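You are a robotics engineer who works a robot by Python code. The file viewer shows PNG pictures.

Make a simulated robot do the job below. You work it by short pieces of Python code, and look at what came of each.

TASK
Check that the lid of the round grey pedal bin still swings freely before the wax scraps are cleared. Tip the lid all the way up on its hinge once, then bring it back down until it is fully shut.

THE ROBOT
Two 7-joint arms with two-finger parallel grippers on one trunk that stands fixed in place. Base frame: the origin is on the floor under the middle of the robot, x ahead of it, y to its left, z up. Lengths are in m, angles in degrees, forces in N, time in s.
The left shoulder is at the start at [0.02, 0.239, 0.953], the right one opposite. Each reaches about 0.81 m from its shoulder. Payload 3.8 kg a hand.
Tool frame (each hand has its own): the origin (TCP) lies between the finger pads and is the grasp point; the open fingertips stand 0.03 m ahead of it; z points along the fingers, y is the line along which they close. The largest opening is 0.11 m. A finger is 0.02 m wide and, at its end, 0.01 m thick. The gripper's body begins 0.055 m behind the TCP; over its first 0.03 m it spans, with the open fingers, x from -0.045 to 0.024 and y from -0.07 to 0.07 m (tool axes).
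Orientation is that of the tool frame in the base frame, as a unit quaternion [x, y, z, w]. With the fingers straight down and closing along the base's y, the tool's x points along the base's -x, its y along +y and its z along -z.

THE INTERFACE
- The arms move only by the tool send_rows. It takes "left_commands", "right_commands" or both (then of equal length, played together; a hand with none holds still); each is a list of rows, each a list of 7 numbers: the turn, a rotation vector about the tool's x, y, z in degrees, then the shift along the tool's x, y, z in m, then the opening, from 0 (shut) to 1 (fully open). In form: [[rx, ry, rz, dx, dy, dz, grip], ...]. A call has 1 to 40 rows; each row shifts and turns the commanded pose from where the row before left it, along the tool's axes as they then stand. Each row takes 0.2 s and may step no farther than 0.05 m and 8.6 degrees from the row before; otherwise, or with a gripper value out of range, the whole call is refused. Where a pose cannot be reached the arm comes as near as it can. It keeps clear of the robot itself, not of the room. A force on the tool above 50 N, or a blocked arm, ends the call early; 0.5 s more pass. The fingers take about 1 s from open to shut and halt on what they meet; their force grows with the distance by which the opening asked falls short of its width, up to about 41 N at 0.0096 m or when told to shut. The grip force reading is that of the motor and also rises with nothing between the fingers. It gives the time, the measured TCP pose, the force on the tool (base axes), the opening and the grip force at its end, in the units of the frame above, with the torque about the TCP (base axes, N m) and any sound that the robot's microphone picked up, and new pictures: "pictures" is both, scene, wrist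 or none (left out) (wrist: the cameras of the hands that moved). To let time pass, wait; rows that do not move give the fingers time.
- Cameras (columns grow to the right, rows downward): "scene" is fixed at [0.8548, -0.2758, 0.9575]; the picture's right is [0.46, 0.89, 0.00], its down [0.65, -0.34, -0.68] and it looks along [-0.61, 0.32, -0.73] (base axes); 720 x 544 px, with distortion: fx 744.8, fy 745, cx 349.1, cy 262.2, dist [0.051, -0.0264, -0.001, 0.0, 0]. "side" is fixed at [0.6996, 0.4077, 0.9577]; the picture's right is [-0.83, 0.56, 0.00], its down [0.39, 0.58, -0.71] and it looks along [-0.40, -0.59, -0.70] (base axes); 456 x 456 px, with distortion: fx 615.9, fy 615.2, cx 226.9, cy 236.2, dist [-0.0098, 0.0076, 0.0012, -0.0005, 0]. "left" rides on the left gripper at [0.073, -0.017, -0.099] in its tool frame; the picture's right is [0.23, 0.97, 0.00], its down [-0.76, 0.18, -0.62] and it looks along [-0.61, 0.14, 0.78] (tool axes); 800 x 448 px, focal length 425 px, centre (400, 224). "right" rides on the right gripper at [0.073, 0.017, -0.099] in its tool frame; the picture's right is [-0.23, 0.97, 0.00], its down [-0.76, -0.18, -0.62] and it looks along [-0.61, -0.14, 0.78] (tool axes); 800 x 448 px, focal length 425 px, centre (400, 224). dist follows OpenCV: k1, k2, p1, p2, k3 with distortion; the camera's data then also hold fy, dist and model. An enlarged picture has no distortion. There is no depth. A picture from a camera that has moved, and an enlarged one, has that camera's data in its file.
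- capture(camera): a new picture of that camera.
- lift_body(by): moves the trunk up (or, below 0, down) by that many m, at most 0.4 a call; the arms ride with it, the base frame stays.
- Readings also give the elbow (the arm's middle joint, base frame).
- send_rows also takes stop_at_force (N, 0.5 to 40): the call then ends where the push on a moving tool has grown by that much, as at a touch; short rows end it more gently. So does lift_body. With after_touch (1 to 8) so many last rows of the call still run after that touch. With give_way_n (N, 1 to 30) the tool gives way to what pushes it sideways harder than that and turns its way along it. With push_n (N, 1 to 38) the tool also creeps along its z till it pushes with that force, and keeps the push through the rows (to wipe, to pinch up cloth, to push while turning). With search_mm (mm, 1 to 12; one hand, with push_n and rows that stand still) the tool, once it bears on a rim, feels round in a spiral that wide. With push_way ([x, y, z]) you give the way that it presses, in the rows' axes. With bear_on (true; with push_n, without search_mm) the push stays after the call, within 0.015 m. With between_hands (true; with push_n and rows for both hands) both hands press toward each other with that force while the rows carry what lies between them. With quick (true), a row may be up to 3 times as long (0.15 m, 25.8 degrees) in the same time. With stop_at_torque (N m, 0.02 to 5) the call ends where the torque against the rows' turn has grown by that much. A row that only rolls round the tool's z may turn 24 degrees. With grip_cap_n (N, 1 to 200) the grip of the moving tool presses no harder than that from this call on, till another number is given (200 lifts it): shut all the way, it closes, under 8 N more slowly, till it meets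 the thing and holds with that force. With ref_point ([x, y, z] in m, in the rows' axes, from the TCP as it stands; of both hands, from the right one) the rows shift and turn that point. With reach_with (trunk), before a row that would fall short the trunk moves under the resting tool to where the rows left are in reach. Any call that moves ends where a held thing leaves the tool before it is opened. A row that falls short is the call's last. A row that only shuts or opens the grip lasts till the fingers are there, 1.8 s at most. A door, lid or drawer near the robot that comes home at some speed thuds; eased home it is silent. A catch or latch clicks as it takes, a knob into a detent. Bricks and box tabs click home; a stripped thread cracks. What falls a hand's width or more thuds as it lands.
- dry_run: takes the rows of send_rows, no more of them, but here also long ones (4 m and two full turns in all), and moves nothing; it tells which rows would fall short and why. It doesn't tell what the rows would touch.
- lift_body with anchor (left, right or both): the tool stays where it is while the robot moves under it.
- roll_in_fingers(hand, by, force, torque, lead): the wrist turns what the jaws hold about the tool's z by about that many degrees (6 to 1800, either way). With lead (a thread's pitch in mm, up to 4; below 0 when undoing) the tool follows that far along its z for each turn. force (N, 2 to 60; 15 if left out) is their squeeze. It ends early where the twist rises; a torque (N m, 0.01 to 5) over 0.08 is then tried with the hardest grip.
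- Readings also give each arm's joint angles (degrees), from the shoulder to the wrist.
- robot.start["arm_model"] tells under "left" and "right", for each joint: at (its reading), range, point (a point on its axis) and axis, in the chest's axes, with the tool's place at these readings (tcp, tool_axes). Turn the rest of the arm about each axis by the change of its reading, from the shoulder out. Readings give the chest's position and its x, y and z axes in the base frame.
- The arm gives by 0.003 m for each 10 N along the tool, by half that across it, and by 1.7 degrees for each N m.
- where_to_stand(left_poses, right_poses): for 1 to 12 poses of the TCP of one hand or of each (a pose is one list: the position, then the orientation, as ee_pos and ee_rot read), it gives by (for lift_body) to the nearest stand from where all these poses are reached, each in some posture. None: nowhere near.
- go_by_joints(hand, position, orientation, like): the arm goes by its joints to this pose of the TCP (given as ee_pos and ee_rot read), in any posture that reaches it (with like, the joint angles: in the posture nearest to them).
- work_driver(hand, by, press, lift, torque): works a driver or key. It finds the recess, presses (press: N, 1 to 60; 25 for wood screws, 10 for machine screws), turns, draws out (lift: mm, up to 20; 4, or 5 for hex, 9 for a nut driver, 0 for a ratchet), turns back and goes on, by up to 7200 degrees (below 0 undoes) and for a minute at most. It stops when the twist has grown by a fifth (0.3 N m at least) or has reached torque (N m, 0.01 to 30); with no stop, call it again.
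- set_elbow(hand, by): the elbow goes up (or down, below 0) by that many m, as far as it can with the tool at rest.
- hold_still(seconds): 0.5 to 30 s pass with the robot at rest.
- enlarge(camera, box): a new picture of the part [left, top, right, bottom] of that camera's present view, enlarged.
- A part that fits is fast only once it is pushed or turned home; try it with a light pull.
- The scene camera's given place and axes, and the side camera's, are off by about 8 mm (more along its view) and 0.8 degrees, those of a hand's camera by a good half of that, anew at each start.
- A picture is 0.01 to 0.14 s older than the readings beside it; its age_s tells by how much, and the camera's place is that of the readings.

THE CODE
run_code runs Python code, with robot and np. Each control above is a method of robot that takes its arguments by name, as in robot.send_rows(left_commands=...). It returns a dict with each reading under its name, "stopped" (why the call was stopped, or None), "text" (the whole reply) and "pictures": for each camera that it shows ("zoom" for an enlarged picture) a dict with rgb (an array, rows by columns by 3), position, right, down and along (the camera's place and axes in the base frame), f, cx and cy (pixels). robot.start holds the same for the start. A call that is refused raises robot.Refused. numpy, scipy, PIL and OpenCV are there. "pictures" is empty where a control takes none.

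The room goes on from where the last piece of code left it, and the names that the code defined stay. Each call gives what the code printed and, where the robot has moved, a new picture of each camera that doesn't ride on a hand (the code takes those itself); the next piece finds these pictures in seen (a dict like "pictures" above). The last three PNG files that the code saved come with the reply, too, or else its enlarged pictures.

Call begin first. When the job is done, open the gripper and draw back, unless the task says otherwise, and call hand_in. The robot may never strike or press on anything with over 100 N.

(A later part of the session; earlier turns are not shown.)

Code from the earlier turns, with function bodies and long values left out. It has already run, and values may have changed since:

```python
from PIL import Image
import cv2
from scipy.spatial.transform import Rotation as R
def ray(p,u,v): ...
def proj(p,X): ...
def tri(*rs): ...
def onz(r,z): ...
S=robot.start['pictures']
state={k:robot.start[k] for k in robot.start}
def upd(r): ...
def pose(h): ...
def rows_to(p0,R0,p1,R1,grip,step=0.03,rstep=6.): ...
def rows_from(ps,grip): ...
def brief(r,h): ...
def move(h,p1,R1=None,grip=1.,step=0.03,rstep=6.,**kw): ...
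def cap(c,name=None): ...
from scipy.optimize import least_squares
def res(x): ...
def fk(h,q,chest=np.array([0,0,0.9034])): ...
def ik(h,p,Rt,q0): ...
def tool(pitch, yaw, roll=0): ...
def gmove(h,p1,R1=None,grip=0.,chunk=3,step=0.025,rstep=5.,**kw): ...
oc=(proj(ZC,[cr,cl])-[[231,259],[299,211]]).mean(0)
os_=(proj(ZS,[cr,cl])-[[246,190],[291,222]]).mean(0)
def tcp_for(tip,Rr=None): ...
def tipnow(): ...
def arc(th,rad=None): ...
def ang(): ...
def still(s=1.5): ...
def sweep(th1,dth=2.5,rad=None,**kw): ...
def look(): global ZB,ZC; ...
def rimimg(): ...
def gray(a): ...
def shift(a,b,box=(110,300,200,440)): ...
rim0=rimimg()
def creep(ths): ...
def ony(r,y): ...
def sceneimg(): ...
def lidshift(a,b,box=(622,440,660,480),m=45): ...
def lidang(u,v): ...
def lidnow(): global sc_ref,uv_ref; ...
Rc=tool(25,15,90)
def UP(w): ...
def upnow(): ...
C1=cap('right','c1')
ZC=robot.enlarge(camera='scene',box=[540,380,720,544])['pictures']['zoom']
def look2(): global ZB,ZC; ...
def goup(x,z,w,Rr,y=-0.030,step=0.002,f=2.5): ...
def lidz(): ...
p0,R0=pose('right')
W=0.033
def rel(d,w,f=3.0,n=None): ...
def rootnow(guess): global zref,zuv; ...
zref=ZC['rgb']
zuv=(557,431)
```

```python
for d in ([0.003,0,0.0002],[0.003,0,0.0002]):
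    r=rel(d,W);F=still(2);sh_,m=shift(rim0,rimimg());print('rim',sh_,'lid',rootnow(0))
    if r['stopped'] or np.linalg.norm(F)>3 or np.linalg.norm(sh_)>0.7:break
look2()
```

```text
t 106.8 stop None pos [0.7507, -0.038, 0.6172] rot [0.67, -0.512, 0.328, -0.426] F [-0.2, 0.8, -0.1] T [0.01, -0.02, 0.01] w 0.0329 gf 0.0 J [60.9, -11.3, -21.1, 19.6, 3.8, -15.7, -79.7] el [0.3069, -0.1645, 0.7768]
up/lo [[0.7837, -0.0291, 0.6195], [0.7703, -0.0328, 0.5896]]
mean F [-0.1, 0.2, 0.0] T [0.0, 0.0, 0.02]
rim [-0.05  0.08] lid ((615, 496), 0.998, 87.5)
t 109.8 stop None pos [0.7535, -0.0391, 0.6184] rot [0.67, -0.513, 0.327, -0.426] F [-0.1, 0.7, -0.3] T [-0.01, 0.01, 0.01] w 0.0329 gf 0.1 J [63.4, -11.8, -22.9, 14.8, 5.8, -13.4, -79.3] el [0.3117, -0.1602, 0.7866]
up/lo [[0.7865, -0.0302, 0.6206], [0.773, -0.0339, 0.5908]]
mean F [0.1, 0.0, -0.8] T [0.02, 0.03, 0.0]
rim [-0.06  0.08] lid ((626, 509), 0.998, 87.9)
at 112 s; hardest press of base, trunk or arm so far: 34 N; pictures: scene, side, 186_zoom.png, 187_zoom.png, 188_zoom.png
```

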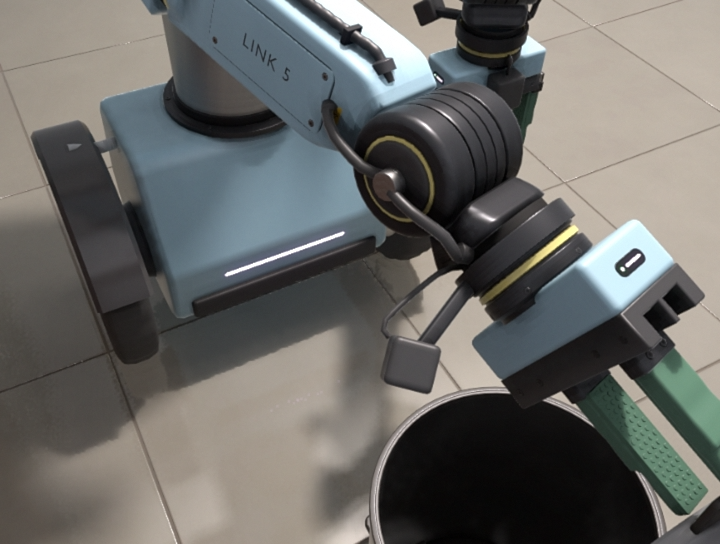

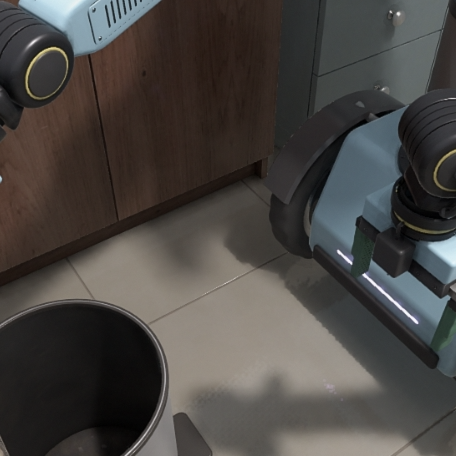

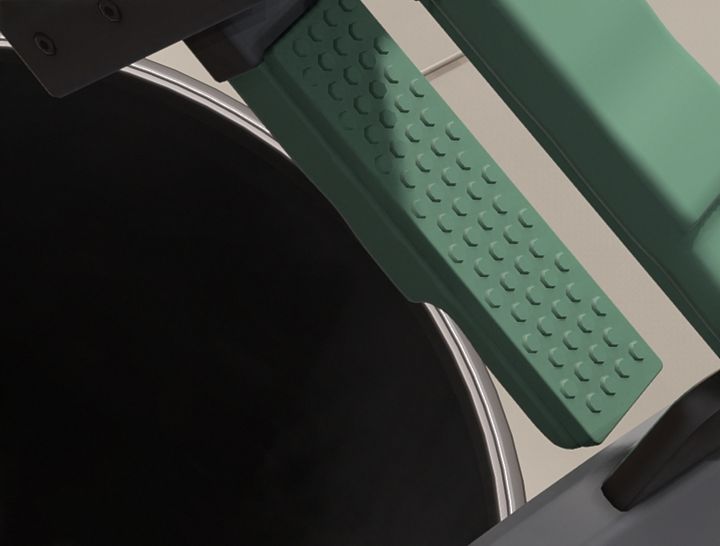

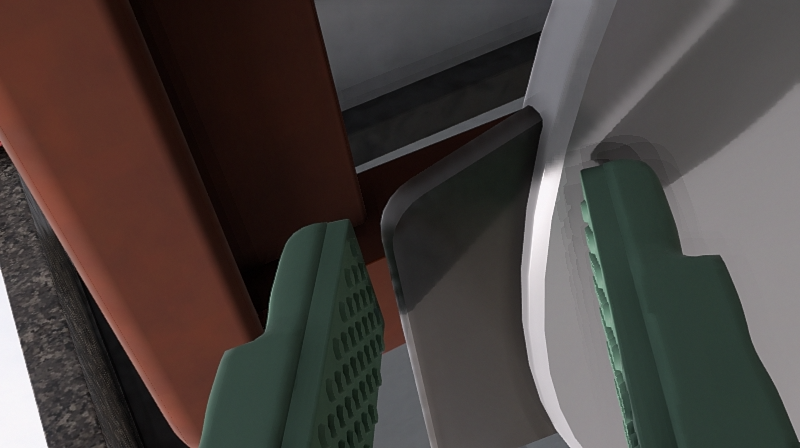

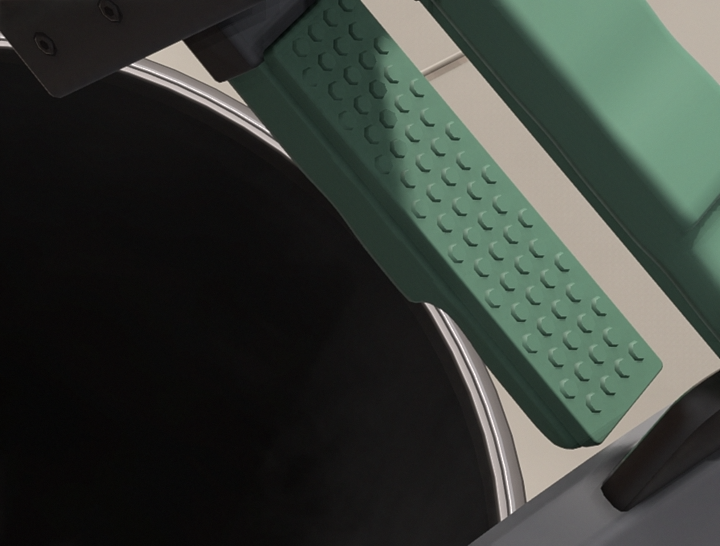

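```python
offS=os_/(456/130); offC=oc/4.5
print(offS,offC)
for z in (0.345,):
    ptsS=np.array([onz(ray(S['side'],u+offS[0],v+offS[1]),z) for u,v in [(169,382),(160,343),(135,314),(70,299),(20,311),(160,425),(140,450)]])
    ptsC=np.array([onz(ray(S['scene'],u+offC[0],v+offC[1]),z) for u,v in [(370,495),(385,445),(430,402),(490,387),(650,480),(664,530)]])
    for pp in (ptsS,ptsC):
        ss=least_squares(lambda x:np.hypot(pp[:,0]-x[0],pp[:,1]-x[1])-x[2],[0.65,0,0.12]);print(ss.x,np.round(ss.fun,4))
ql=np.array(state['left_joint angles'])
for az,pit,yaw in [(0,55,-20),(15,55,-20),(15,60,-15),(30,60,-20),(30,65,-20)]:
    c=np.array([0.655,-0.009,0.333])+0.088*np.array([-np.cos(np.radians(az)),np.sin(np.radians(az)),0])
    Rr=tool(pit,yaw,180);p=c-Rr.apply([0,0,0.03])
    qq,e,er=ik('left',p,Rr,ql);print(az,pit,np.round(p,3),np.round(qq),round(e,1),round(er,1),np.round(fk('left',qq)[2][3],3))
```

```text
[-8.17544732  8.17192196] [  4.49769292 -10.47512272]
[ 0.66015242 -0.00851621  0.12672901] [-0.0008 -0.0009  0.0009 -0.0002  0.      0.0019 -0.001 ]
[ 0.66010196 -0.00837022  0.12509712] [ 0.0002  0.0001 -0.0001 -0.0004  0.0014 -0.0012]
0 55 [ 0.551 -0.003  0.358] [ 36. -11. -37.  30.   3. -31.  18.] 0.0 0.0 [0.221 0.159 0.663]
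15 55 [0.554 0.02  0.358] [ 34.  -8. -36.  35.   6. -33.  15.] 0.0 0.0 [0.216 0.177 0.653]
15 60 [0.556 0.018 0.359] [ 38. -11. -35.  28.   3. -37.  21.] 0.0 0.0 [0.232 0.159 0.672]
30 60 [0.565 0.04  0.359] [ 38.  -9. -33.  28.  11. -36.   8.] 0.0 0.0 [0.236 0.175 0.671]
30 65 [0.567 0.039 0.36 ] [ 47. -13. -31.  11.  15. -34.   3.] 1.0 0.2 [0.264 0.15  0.711]
at 112 s; hardest press of base, trunk or arm so far: 34 N; pictures: none, as the robot has not moved
```

```python
RL=tool(55,-20,180)
BC=np.array([0.658,-0.0085,0]);ur=np.array([-np.cos(np.radians(20)),np.sin(np.radians(20)),0])
tipL=BC+0.086*ur+[0,0,0.333]
pL=tipL-RL.apply([0,0,0.03])
gmove('left',[0.45,0.09,0.45],RL,grip=0.)
gmove('left',pL+[0,0,0.05],RL,grip=0.)
L1=cap('left','l1')
print(state['right_ee_pos'],rootnow(0))
```

```text
t 114.9 stop None pos [0.4498, 0.0882, 0.4489] rot [0.167, 0.939, -0.053, 0.295] F [0.6, -0.2, -0.3] T [0.03, -0.02, 0.01] w 0.0 gf 29.7 J [10.0, 12.2, -34.2, 96.3, 6.3, -63.9, 16.5] el [0.0997, 0.2916, 0.594]
t 116.9 stop None pos [0.5596, 0.0294, 0.4072] rot [0.167, 0.94, -0.053, 0.294] F [0.4, 0.1, 0.2] T [0.02, 0.01, 0.01] w 0.0 gf 29.1 J [30.4, -3.1, -35.0, 53.3, 7.0, -46.6, 13.4] el [0.2042, 0.2048, 0.6378]
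[0.7534, -0.039, 0.6186] ((626, 509), 1.0, 87.9)
at 117 s; hardest press of base, trunk or arm so far: 34 N; pictures: scene, side, l1.png
```

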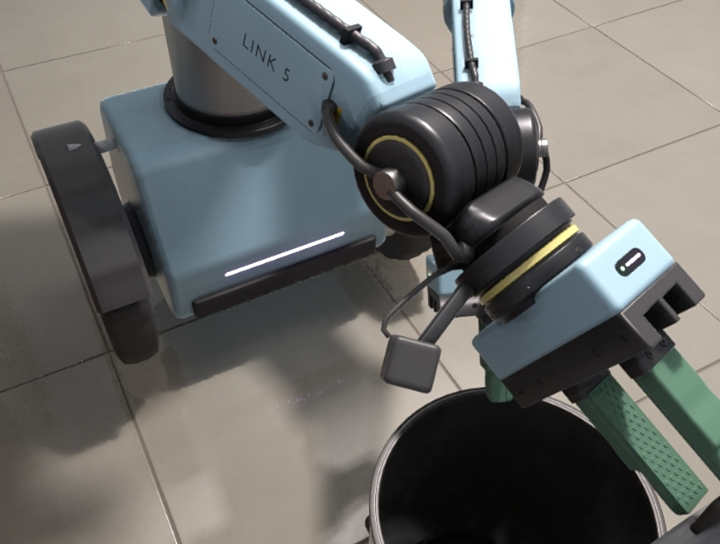

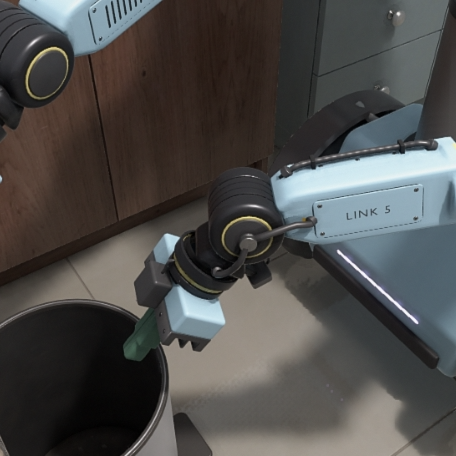

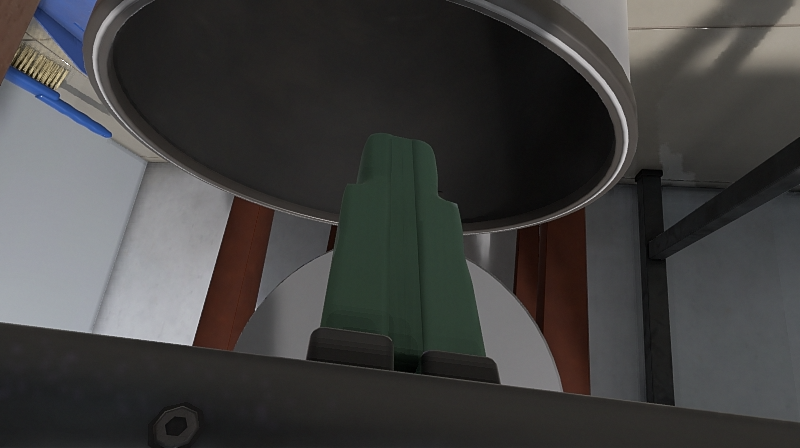

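```python
gmove('left',pL,RL,grip=0.,step=0.01,chunk=10,stop_at_force=3)
sc0=sceneimg()
def rimC():return shift(sc0,sceneimg(),box=(360,440,400,525))
def relL(d,f,n=None,g=0.):
    p0,R0=pose('left');d=np.array(d,float)
    n=n or int(max(1,np.ceil(np.linalg.norm(d)/0.002)))
    rows=[[0,0,0]+list(map(float,R0.inv().apply(d/n)))+[g]]*n
    r=upd(robot.send_rows(left_commands=rows,stop_at_force=f));brief(r,'left');return r
r=relL(ur*0.016,2.5)
r=upd(robot.hold_still(seconds=1.5));print(r['left_contact_force'],r['right_contact_force'],rimC(),rootnow(0))
L1=cap('left','l1')
```

```text
t 119.3 stop None pos [0.5625, 0.0254, 0.3583] rot [0.164, 0.939, -0.052, 0.298] F [0.3, 0.3, 0.5] T [-0.03, 0.0, -0.02] w 0.0 gf 28.9 J [36.0, -8.6, -34.7, 30.4, 6.9, -30.9, 12.8] el [0.2241, 0.1711, 0.6615]
t 121.7 stop stopped in row 8 (left hand): the force on the tool changed by as much as was asked; the commanded pose now lies on the row's line, as far along as the tool got pos [0.5484, 0.0308, 0.36] rot [0.164, 0.939, -0.052, 0.298] F [0.9, -0.4, 0.3] T [0.0, -0.01, -0.03] w 0.0 gf 28.9 J [30.7, -5.5, -34.9, 41.5, 5.3, -36.0, 14.0] el [0.2033, 0.1937, 0.6442]
[1.6, 1.4, 1.7] [-0.8, 0.0, 1.1] (array([ 0.04, -0.16], dtype=float32), 0.997) ((628, 511), 0.999, 88.0)
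at 123 s; hardest press of base, trunk or arm so far: 34 N; pictures: scene, side, l1.png
```

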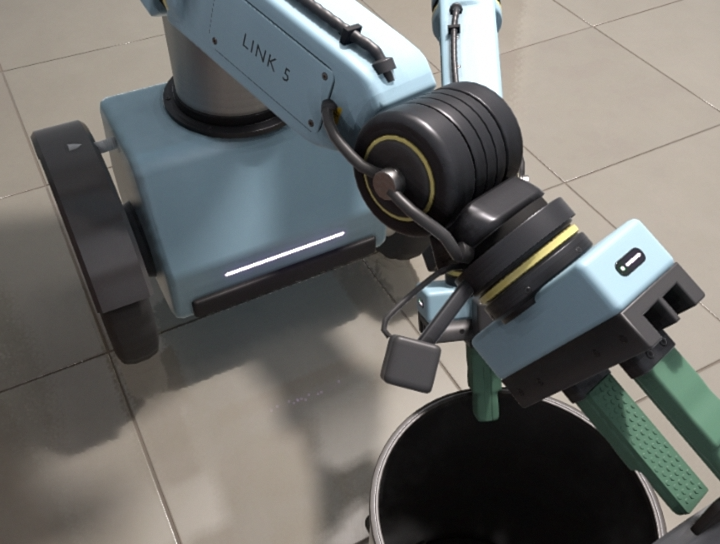

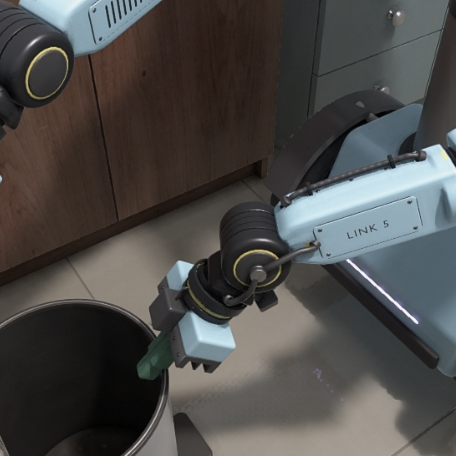

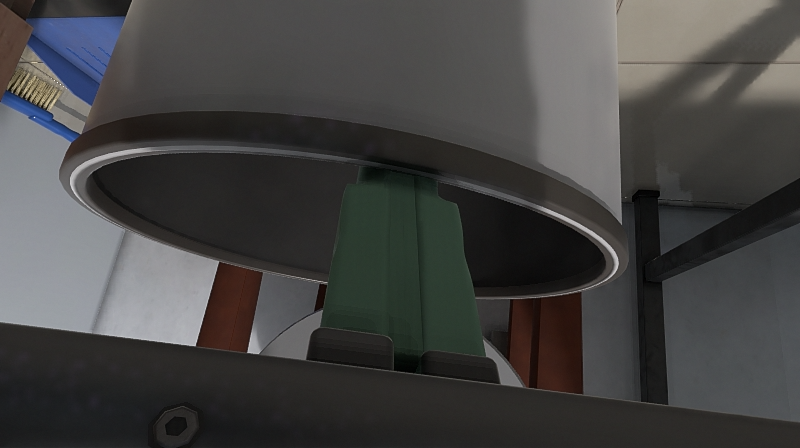

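```python
for i in range(2):
    r=relL([-0.0015,0,0],8)
    r=upd(robot.hold_still(seconds=1.5));print('FL',r['left_contact_force'],'FR',r['right_contact_force'],r['left_ee_pos'],rimC(),rootnow(0))
    if np.linalg.norm(r['left_contact_force'])>9:break
look2()
```

```text
t 123.6 stop None pos [0.5486, 0.0308, 0.3596] rot [0.164, 0.939, -0.052, 0.299] F [3.6, 0.8, 2.9] T [0.01, -0.02, 0.04] w 0.0 gf 29.2 J [30.7, -5.6, -34.9, 41.3, 5.1, -35.7, 14.1] el [0.2033, 0.1937, 0.6442]
FL [3.1, 0.4, 2.4] FR [-0.8, -0.8, -0.6] [0.5486, 0.0308, 0.3596] (array([ 0.02, -0.18], dtype=float32), 0.997) ((630, 513), 0.999, 88.1)
t 125.6 stop None pos [0.5483, 0.0308, 0.3596] rot [0.164, 0.938, -0.052, 0.3] F [7.8, -0.4, 2.7] T [-0.04, -0.13, 0.06] w 0.0 gf 29.3 J [30.5, -5.5, -34.9, 41.6, 4.9, -35.5, 14.3] el [0.2023, 0.1902, 0.6395]
FL [7.2, -0.4, 2.9] FR [-0.3, -0.5, 0.0] [0.5482, 0.0308, 0.3596] (array([-0.02, -0.41], dtype=float32), 0.996) ((634, 514), 0.998, 88.2)
at 127 s; hardest press of base, trunk or arm so far: 34 N; pictures: scene, side, 213_zoom.png, 214_zoom.png, 215_zoom.png
```

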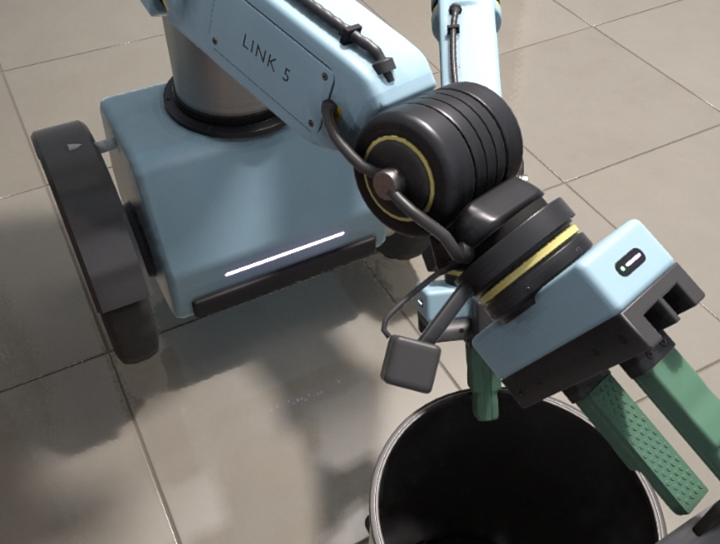

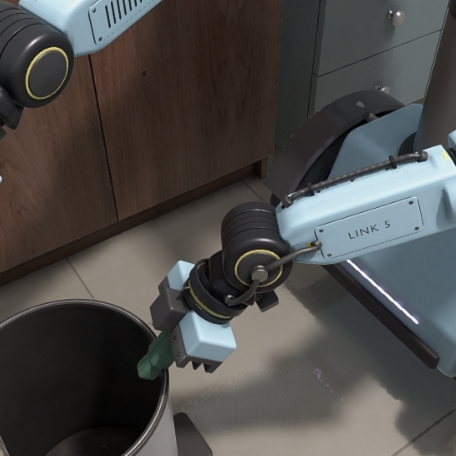

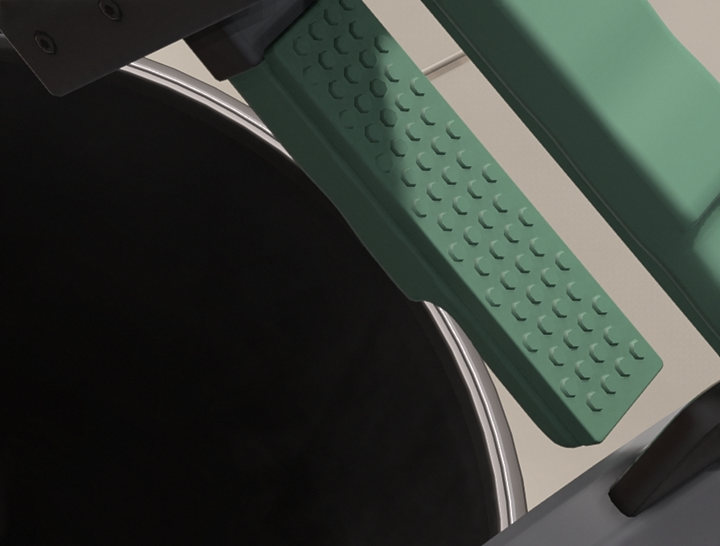

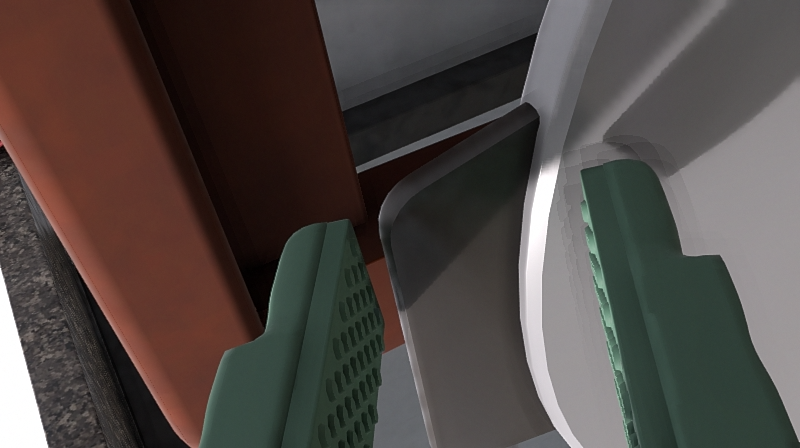

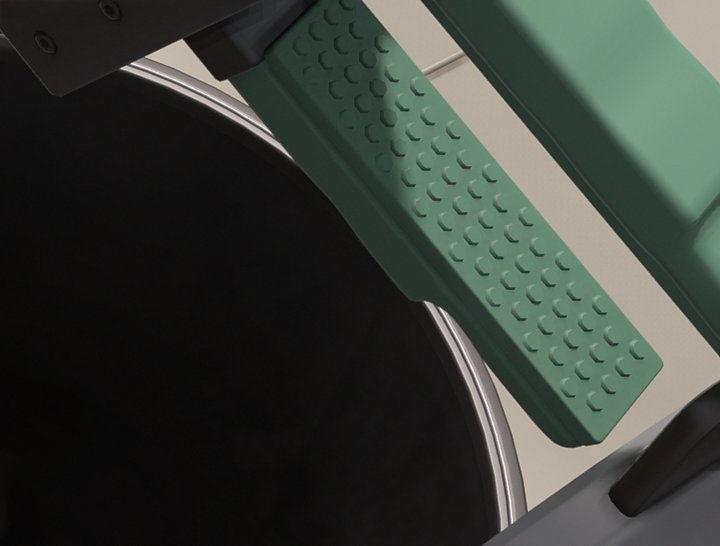

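```python
W=0.06
r=upd(robot.send_rows(right_commands=[[0,0,0,0,0,0,W/0.11]]));
r=goup(0.7865,0.6190,W,Rc,y=-0.030,step=0.004,f=2.5)
r=upd(robot.hold_still(seconds=1));print('FL',r['left_contact_force'],'FR',r['right_contact_force'],rimC(),rootnow(0),np.round(upnow(),4))
look2()
```

```text
t 129.0 stop None pos [0.7476, -0.0401, 0.6039] rot [0.669, -0.512, 0.328, -0.428] F [-0.1, 0.2, 2.3] T [0.02, -0.07, 0.02] w 0.0604 gf 0.9 J [63.4, -12.2, -23.0, 11.6, 5.2, -10.1, -78.8] el [0.3115, -0.161, 0.7861]
up/lo [[0.7861, -0.0297, 0.6188], [0.7617, -0.0363, 0.5639]]
FL [7.5, -1.0, 2.4] FR [0.9, 1.3, 3.4] (array([-0.03, -0.49], dtype=float32), 0.996) ((635, 514), 0.998, 88.2) [[ 0.786  -0.0297  0.6188]
 [ 0.7616 -0.0362  0.5638]]
at 130 s; hardest press of base, trunk or arm so far: 34 N; pictures: scene, side, 221_zoom.png, 222_zoom.png, 223_zoom.png
```

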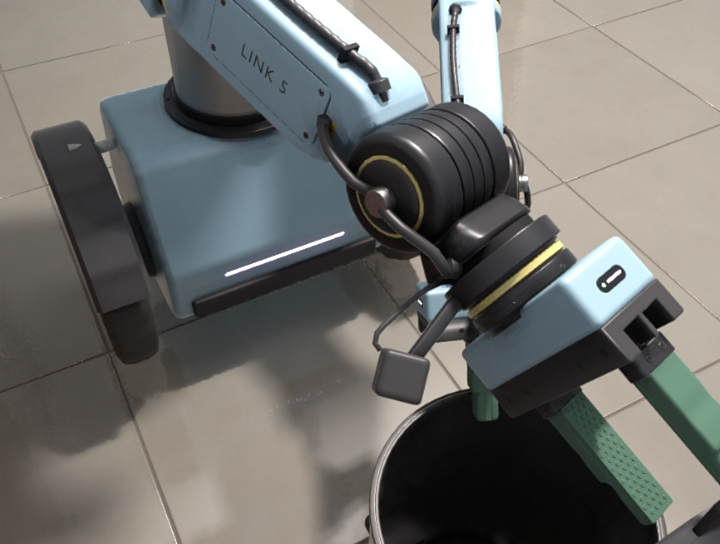

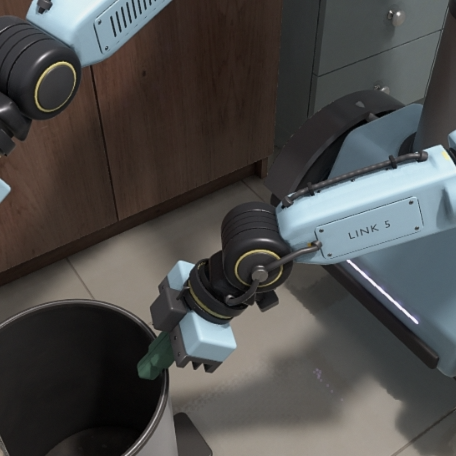

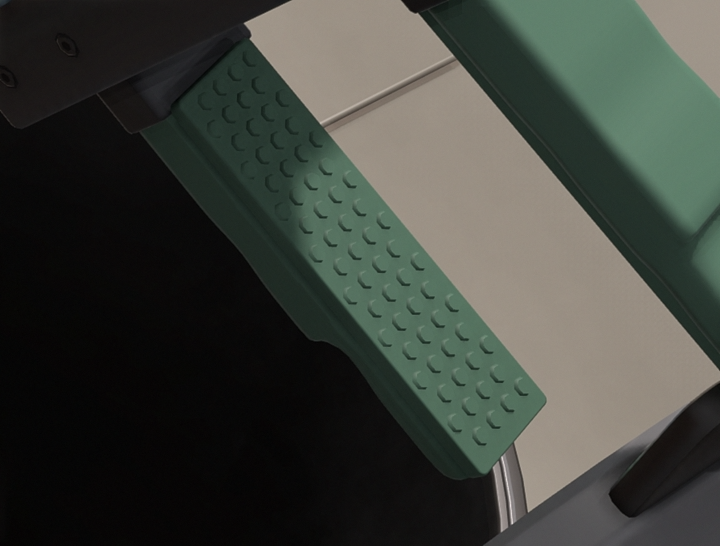

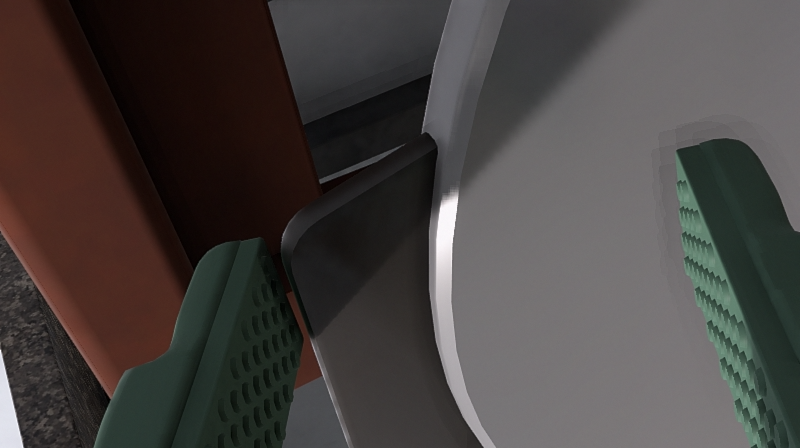

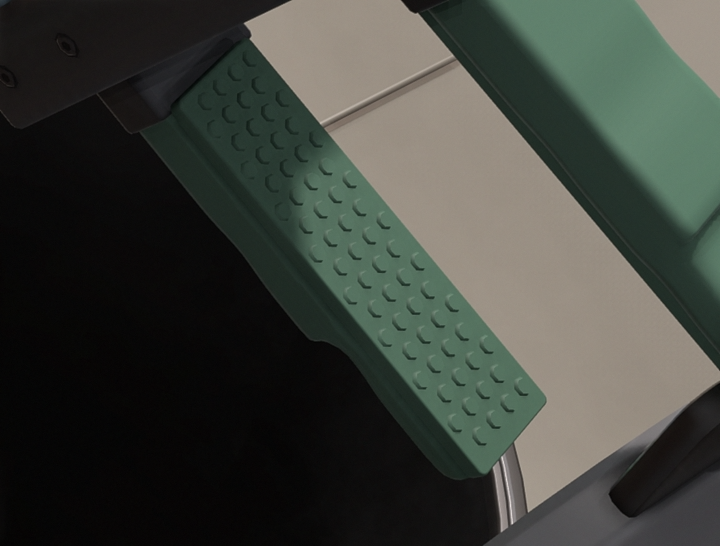

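```python
r=rel([0,0,0.0025],W,f=6)
def status(s=1.0):
    r=upd(robot.hold_still(seconds=s));print('FL',r['left_contact_force'],'FR',r['right_contact_force'],'L',r['left_ee_pos'],'up',np.round(upnow()[0],4));return r
for i in range(2):
    r=relL([-0.003,0,0],10)
    r=status();print(rimC(),rootnow(0))
    if np.linalg.norm(r['left_contact_force'])>16 or np.linalg.norm(r['right_contact_force'])>4:break
look2()
```

```text
t 131.0 stop None pos [0.7481, -0.0398, 0.6059] rot [0.669, -0.513, 0.327, -0.426] F [0.8, 0.6, 0.3] T [0.02, 0.01, 0.0] w 0.06 gf 0.1 J [60.3, -10.2, -27.5, 19.4, 5.0, -14.5, -74.6] el [0.3086, -0.1654, 0.7701]
up/lo [[0.7866, -0.0295, 0.6204], [0.7621, -0.0361, 0.566]]
t 131.7 stop None pos [0.5456, 0.0303, 0.36] rot [0.163, 0.938, -0.052, 0.3] F [5.7, -0.5, 1.0] T [-0.03, -0.08, 0.02] w 0.0 gf 28.3 J [29.6, -5.2, -35.0, 43.2, 4.4, -36.3, 14.7] el [0.2027, 0.1952, 0.6363]
FL [5.8, 0.0, 0.6] FR [-0.8, -0.2, 0.5] L [0.5456, 0.0303, 0.36] up [ 0.7869 -0.0293  0.6209]
(array([-0.13, -3.64], dtype=float32), 0.994) ((674, 526), 0.674, 89.1)
t 133.5 stop None pos [0.5418, 0.0307, 0.3605] rot [0.163, 0.938, -0.053, 0.301] F [5.6, -1.2, 1.8] T [-0.03, -0.11, 0.03] w 0.0 gf 28.9 J [28.9, -4.8, -35.0, 44.7, 4.2, -36.9, 14.8] el [0.1971, 0.1955, 0.6348]
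FL [6.4, -1.0, 1.5] FR [-0.6, 0.7, -0.1] L [0.5418, 0.0307, 0.3605] up [ 0.7869 -0.0293  0.6209]
(array([-0.7 , -4.53], dtype=float32), 0.992) ((643, 489), 0.616, 88.0)
at 135 s; hardest press of base, trunk or arm so far: 34 N; pictures: scene, side, 233_zoom.png, 234_zoom.png, 235_zoom.png
```

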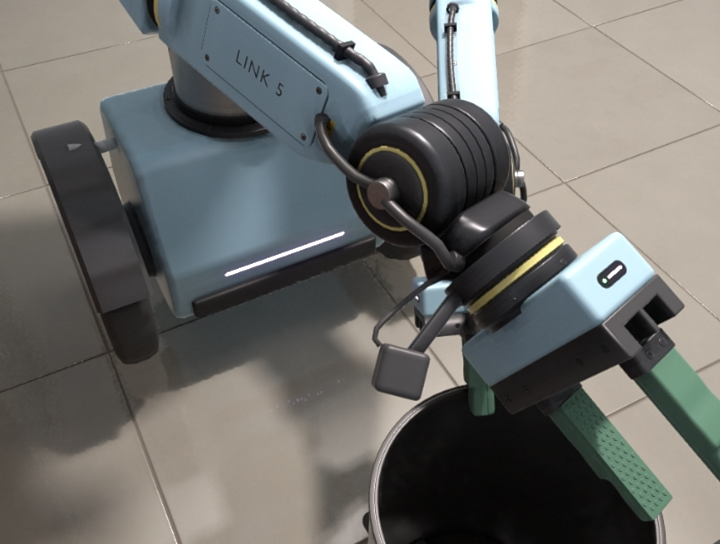

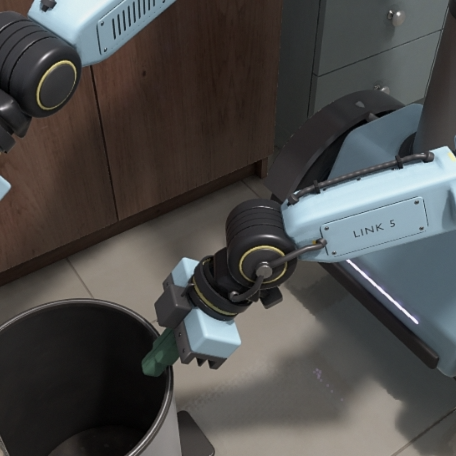

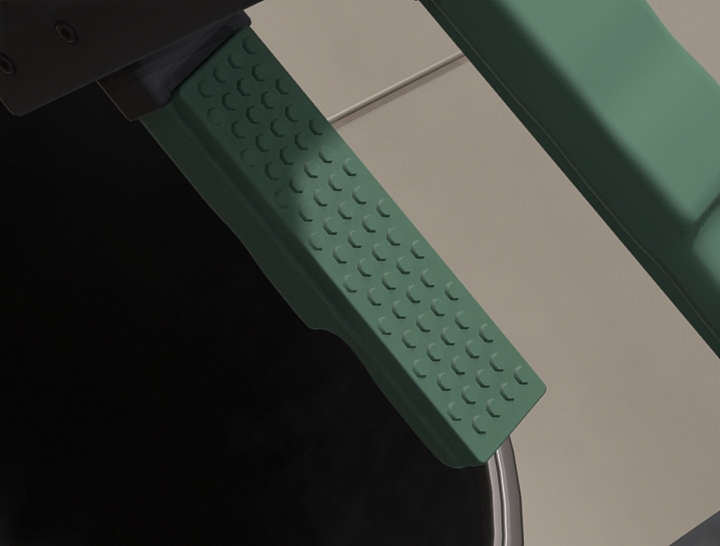

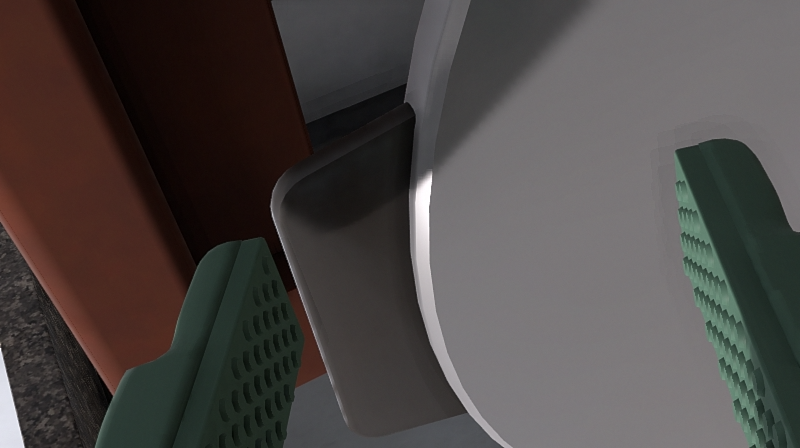

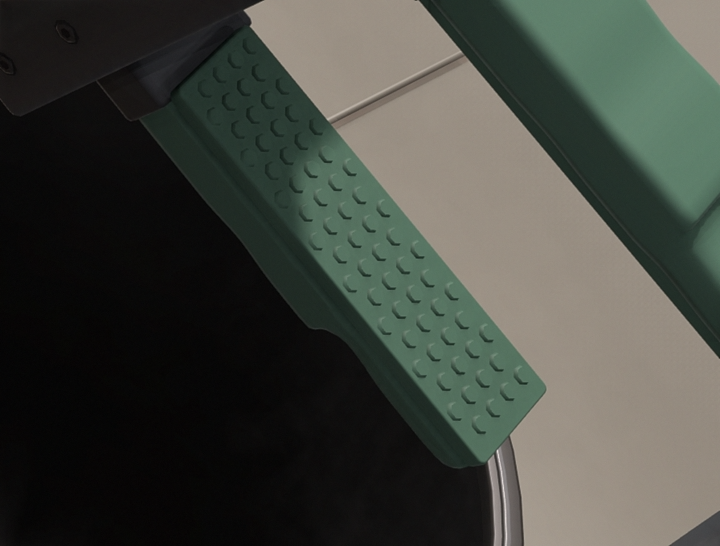

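```python
print(r['text'])
D1=robot.enlarge(camera='right',box=[200,50,550,246])['pictures']['zoom']
r=status(4)
D2=robot.enlarge(camera='right',box=[200,50,550,246])['pictures']['zoom']
print('lid shift',shift(D1['rgb'],D2['rgb'],box=(262,90,440,230)))
Image.fromarray(D2['rgb']).save('d2.png')
C2=cap('right','c2')
sd=rimimg()
print('pedal',shift(S['side']['rgb'],sd,box=(176,405,220,443)))
ZS=robot.enlarge(camera='side',box=[120,340,236,456])['pictures']['zoom'];Image.fromarray(ZS['rgb']).save('zs.png')
```

```text
time: 134.6
left_ee_pos: [0.5418, 0.0307, 0.3605]
left_ee_rot: [0.164, 0.938, -0.054, 0.301]
left_contact_force: [6.4, -1.0, 1.5]
left_mean force: [6.05, -0.94, 0.99]
left_wrist_torque: [-0.02, -0.1, 0.02]
left_width: 0.0
left_gripper_force: 29.2
left_joint angles: [28.8, -4.8, -35.0, 44.8, 4.2, -36.9, 14.8]
left_elbow: [0.1971, 0.1955, 0.6348]
right_ee_pos: [0.7484, -0.0396, 0.6063]
right_ee_rot: [0.669, -0.513, 0.327, -0.427]
right_contact_force: [-0.6, 0.7, -0.1]
right_mean force: [-0.1, 0.14, -0.08]
right_wrist_torque: [-0.02, 0.0, 0.01]
right_width: 0.06
right_gripper_force: 0.0
right_joint angles: [60.4, -10.2, -27.5, 19.3, 5.0, -14.4, -74.6]
right_elbow: [0.3057, -0.1721, 0.7724]
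trunk travel left (down, up): [0.0, 0.57]
chest position: [0.0011, -0.0012, 0.9037]
chest axes: [[1.0, 0.0, -0.0001], [0.0, 1.0, 0.0], [0.0001, 0.0, 1.0]]
hardest press of base, trunk or arm so far: 34 N
stops so far: 1
FL [6.2, -0.7, 0.8] FR [0.4, -0.6, -0.1] L [0.5417, 0.0307, 0.3605] up [ 0.7869 -0.0293  0.6209]
lid shift (array([0.19, 0.18], dtype=float32), 0.999)
pedal (array([ 2.35, -3.23], dtype=float32), 0.843)
at 139 s; hardest press of base, trunk or arm so far: 34 N; pictures: scene, side, d2.png, c2.png, zs.png
```

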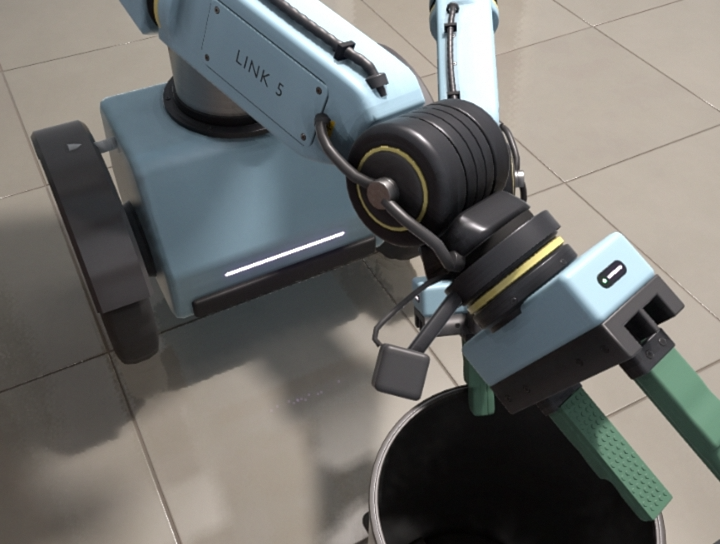

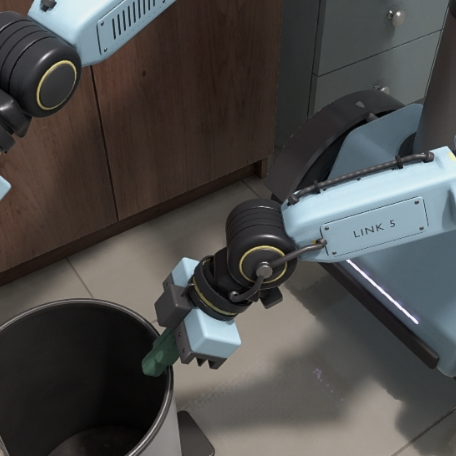

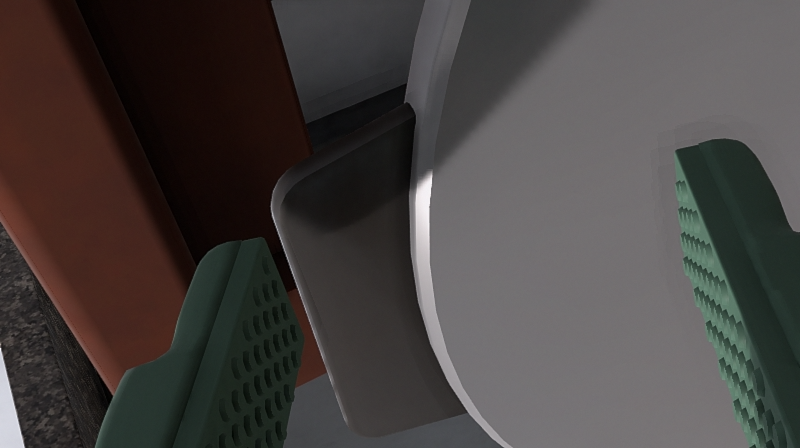

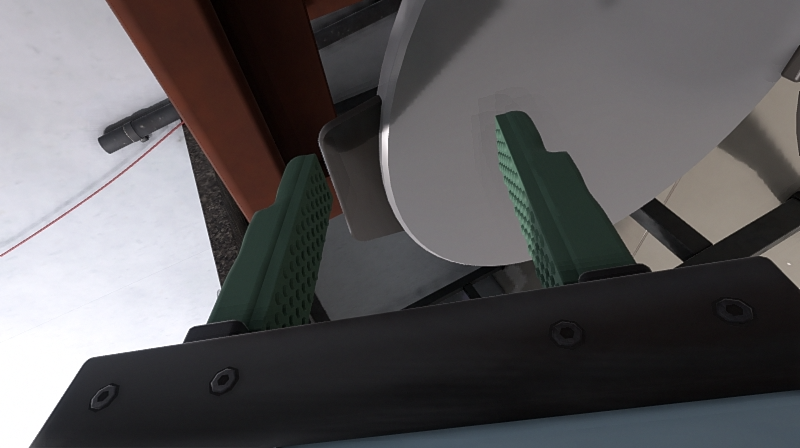

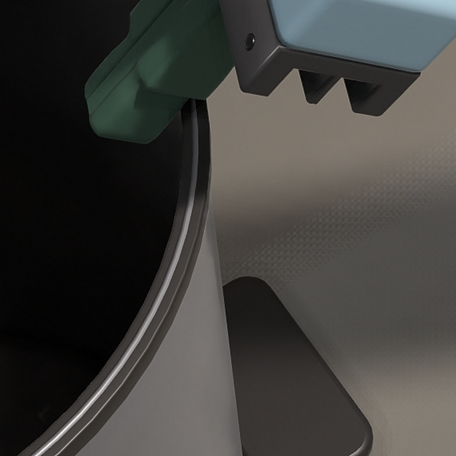

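```python
# tab corners on its underside, seen at 84 deg (C1) and now (C2), in plain-picture pixels
def fromzoom(uv,box,W_=800):
    sc=W_/(box[2]-box[0]);return np.array([box[0]+uv[0]/sc,box[1]+uv[1]/sc])
c84=[fromzoom(u,[150,0,550,224]) for u in [(378,208),(433,430),(488,125),(523,398)]]
cnow=[fromzoom(u,[200,50,550,246]) for u in [(277,190),(355,443),(414,112),(467,412)]]
off=np.array([-4.7,1.0])
def tabpts(hx,y0,th,yaw,hz=0.346,r=0.273,d=0.004):
    loc=np.array([[-r,-0.0355,d],[-r,0.0355,d],[-r+0.025,-0.0385,d],[-r+0.025,0.0385,d]])
    P_=R.from_euler('y',th,degrees=True).apply(loc)
    return R.from_euler('z',yaw,degrees=True).apply(P_)+[hx,y0,hz]
for pic,c in ((C1,c84),(C2,cnow)):
    f=lambda x:np.r_[(proj(pic,tabpts(x[0],x[1],x[2],x[3],x[4]))-(np.array(c)+off)).ravel(),(x[4]-0.346)*300,x[3]*0.1]
    ss=least_squares(f,[0.785,-0.009,88,0,0.346]);print(np.round(ss.x,4),np.round(ss.fun,1));print(np.round(tabpts(*ss.x),4))
    print([np.round(ony(ray(pic,*(u+off)),yy),4) for u,yy in zip(c,[-0.0445,0.0265,-0.0475,0.0295])])
```

```text
[ 7.87200e-01 -1.32000e-02  8.24515e+01 -3.47240e+00  3.46000e-01] [-1.1 -2.7  1.4  2.9  1.3  2.5 -1.7 -2.6 -0.  -0.3]
[[ 0.7532 -0.0468  0.6171]
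 [ 0.7575  0.0241  0.6171]
 [ 0.7563 -0.0499  0.5924]
 [ 0.7609  0.0269  0.5924]]
[array([ 0.7547, -0.0445,  0.6167]), array([0.7615, 0.0265, 0.6166]), array([ 0.7618, -0.0475,  0.5905]), array([0.761 , 0.0295, 0.5916])]
[ 7.82700e-01 -4.50000e-03  9.21278e+01 -1.10350e+00  3.42000e-01] [-2.8 -0.6  2.2  1.1  0.8  1.7  0.4 -2.5 -1.2 -0.1]
[[ 0.7962 -0.0403  0.6146]
 [ 0.7975  0.0307  0.6146]
 [ 0.7952 -0.0432  0.5897]
 [ 0.7967  0.0337  0.5897]]
[array([ 0.7898, -0.0445,  0.6147]), array([0.7955, 0.0265, 0.6157]), array([ 0.7905, -0.0475,  0.5914]), array([0.7923, 0.0295, 0.5916])]
at 139 s; hardest press of base, trunk or arm so far: 34 N; pictures: none, as the robot has not moved
```

```python
L_start=np.array([0.5486,0.0308,0.3596])
r=rel([-0.03,0,0.008],W,f=4,n=6)
for i in range(3):
    r=relL(ur*0.009,6,n=6)
    r=status(0.5)
    if np.linalg.norm(r['left_contact_force'])>12 or np.linalg.norm(r['right_contact_force'])>3:break
print('pedal',shift(S['side']['rgb'],rimimg(),box=(176,405,220,443)))
C3=cap('right','c3')
D3=robot.enlarge(camera='right',box=[200,50,550,246])['pictures']['zoom'];Image.fromarray(D3['rgb']).save('d3.png')
```

```text
t 140.3 stop None pos [0.7169, -0.0406, 0.6141] rot [0.669, -0.513, 0.327, -0.427] F [0.2, -0.2, -0.2] T [0.0, 0.0, 0.03] w 0.06 gf 0.1 J [47.1, -5.8, -25.7, 48.1, 0.2, -29.5, -73.9] el [0.2701, -0.1936, 0.7078]
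up/lo [[0.7554, -0.0303, 0.6287], [0.731, -0.0368, 0.5743]]
t 141.7 stop stopped in row 5 (left hand): the force on the tool changed by as much as was asked; the commanded pose now lies on the row's line, as far along as the tool got pos [0.5383, 0.032, 0.3587] rot [0.163, 0.938, -0.053, 0.3] F [0.5, 0.5, 0.2] T [0.01, -0.02, -0.02] w 0.0 gf 30.0 J [27.8, -4.3, -35.0, 46.6, 3.9, -37.7, 15.0] el [0.1905, 0.1975, 0.6325]
FL [-0.4, 0.3, 0.3] FR [0.2, -0.4, 1.3] L [0.5385, 0.0318, 0.359] up [ 0.7554 -0.0303  0.6288]
t 143.4 stop stopped in row 3 (left hand): the force on the tool changed by as much as was asked; the commanded pose now lies on the row's line, as far along as the tool got pos [0.538, 0.0322, 0.3588] rot [0.163, 0.938, -0.053, 0.301] F [0.8, -0.5, 1.3] T [-0.03, -0.04, 0.0] w 0.0 gf 29.0 J [27.7, -4.2, -35.0, 46.8, 3.9, -37.7, 15.0] el [0.1877, 0.2016, 0.6318]
FL [0.1, -1.0, 0.3] FR [-0.1, 0.2, 0.1] L [0.538, 0.0322, 0.3588] up [ 0.7554 -0.0303  0.6288]
t 145.2 stop stopped in row 4 (left hand): the force on the tool changed by as much as was asked; the commanded pose now lies on the row's line, as far along as the tool got pos [0.5357, 0.032, 0.361] rot [0.164, 0.937, -0.052, 0.303] F [0.3, 0.6, 0.3] T [0.02, -0.04, -0.02] w 0.0 gf 29.0 J [27.1, -4.0, -34.9, 47.8, 3.5, -38.0, 15.1] el [0.1899, 0.2006, 0.6286]
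FL [0.5, 0.2, 0.6] FR [0.6, -0.6, -0.2] L [0.5358, 0.032, 0.361] up [ 0.7554 -0.0303  0.6288]
pedal (array([ 6.46, -4.32], dtype=float32), 0.82)
at 146 s; hardest press of base, trunk or arm so far: 34 N; pictures: scene, side, c3.png, d3.png
```

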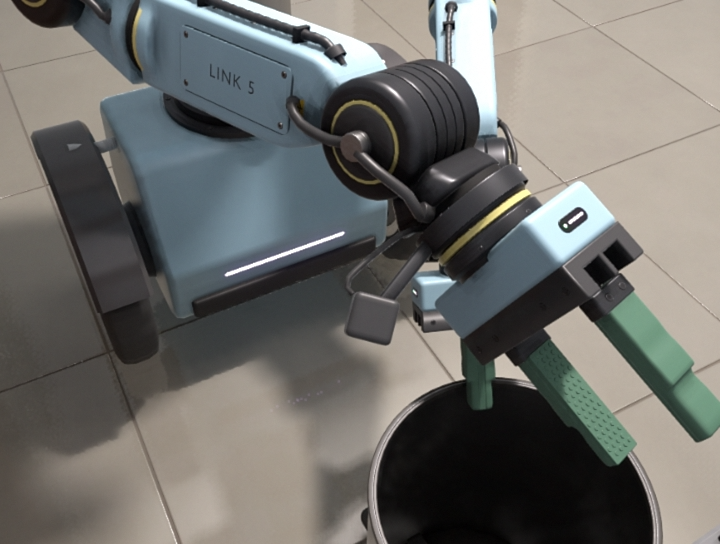

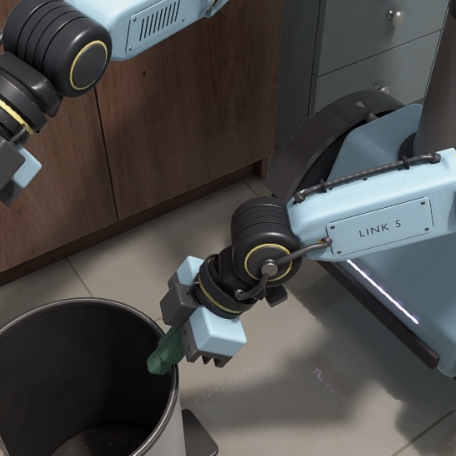

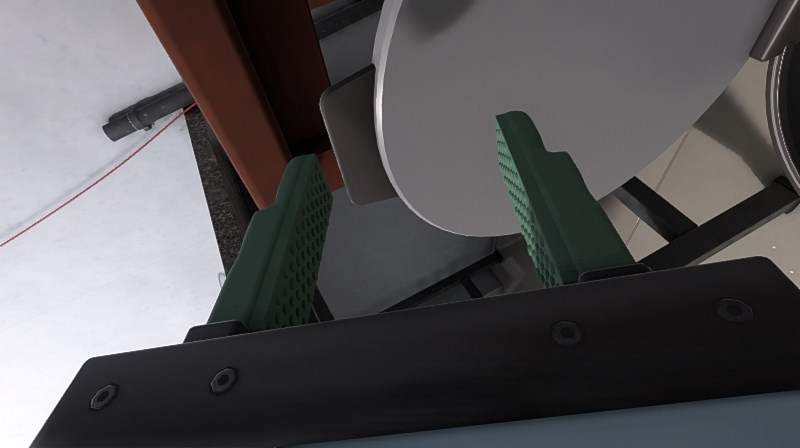

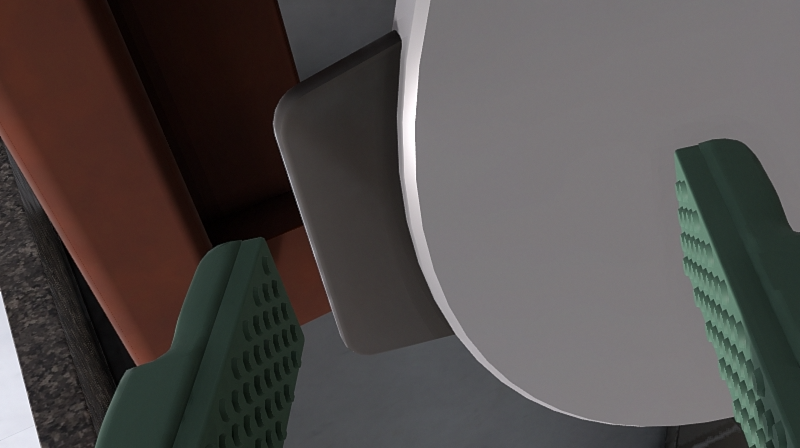

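```python
r=relL(ur*0.021,13,n=14)
r=status(0.5)
r=relL(-ur*0.004,13,n=2)
r=status(1)
C3=cap('right','c3')
D3=robot.enlarge(camera='right',box=[200,50,550,246])['pictures']['zoom'];Image.fromarray(D3['rgb']).save('d3.png')
ZC=robot.enlarge(camera='scene',box=[540,380,720,544])['pictures']['zoom'];Image.fromarray(ZC['rgb']).save('zc.png')
```

```text
t 148.9 stop None pos [0.5208, 0.0368, 0.3633] rot [0.163, 0.937, -0.053, 0.304] F [4.8, -1.4, 3.7] T [-0.05, -0.07, 0.03] w 0.0 gf 28.9 J [23.2, -1.7, -34.9, 55.5, 2.7, -41.0, 15.6] el [0.1676, 0.2139, 0.6126]
FL [6.3, -1.4, 3.2] FR [-0.4, -0.7, 0.7] L [0.5208, 0.0368, 0.3633] up [ 0.7554 -0.0303  0.6288]
t 150.4 stop None pos [0.5213, 0.0378, 0.3619] rot [0.164, 0.939, -0.051, 0.298] F [0.4, -0.2, 2.3] T [0.01, -0.06, -0.01] w 0.0 gf 29.3 J [24.0, -2.2, -34.9, 53.9, 2.9, -40.8, 15.4] el [0.1704, 0.2114, 0.6184]
FL [0.8, 1.7, 3.2] FR [-0.3, 0.1, -0.2] L [0.5213, 0.0378, 0.3619] up [ 0.7554 -0.0303  0.6289]
at 151 s; hardest press of base, trunk or arm so far: 34 N; pictures: scene, side, c3.png, d3.png, zc.png
```

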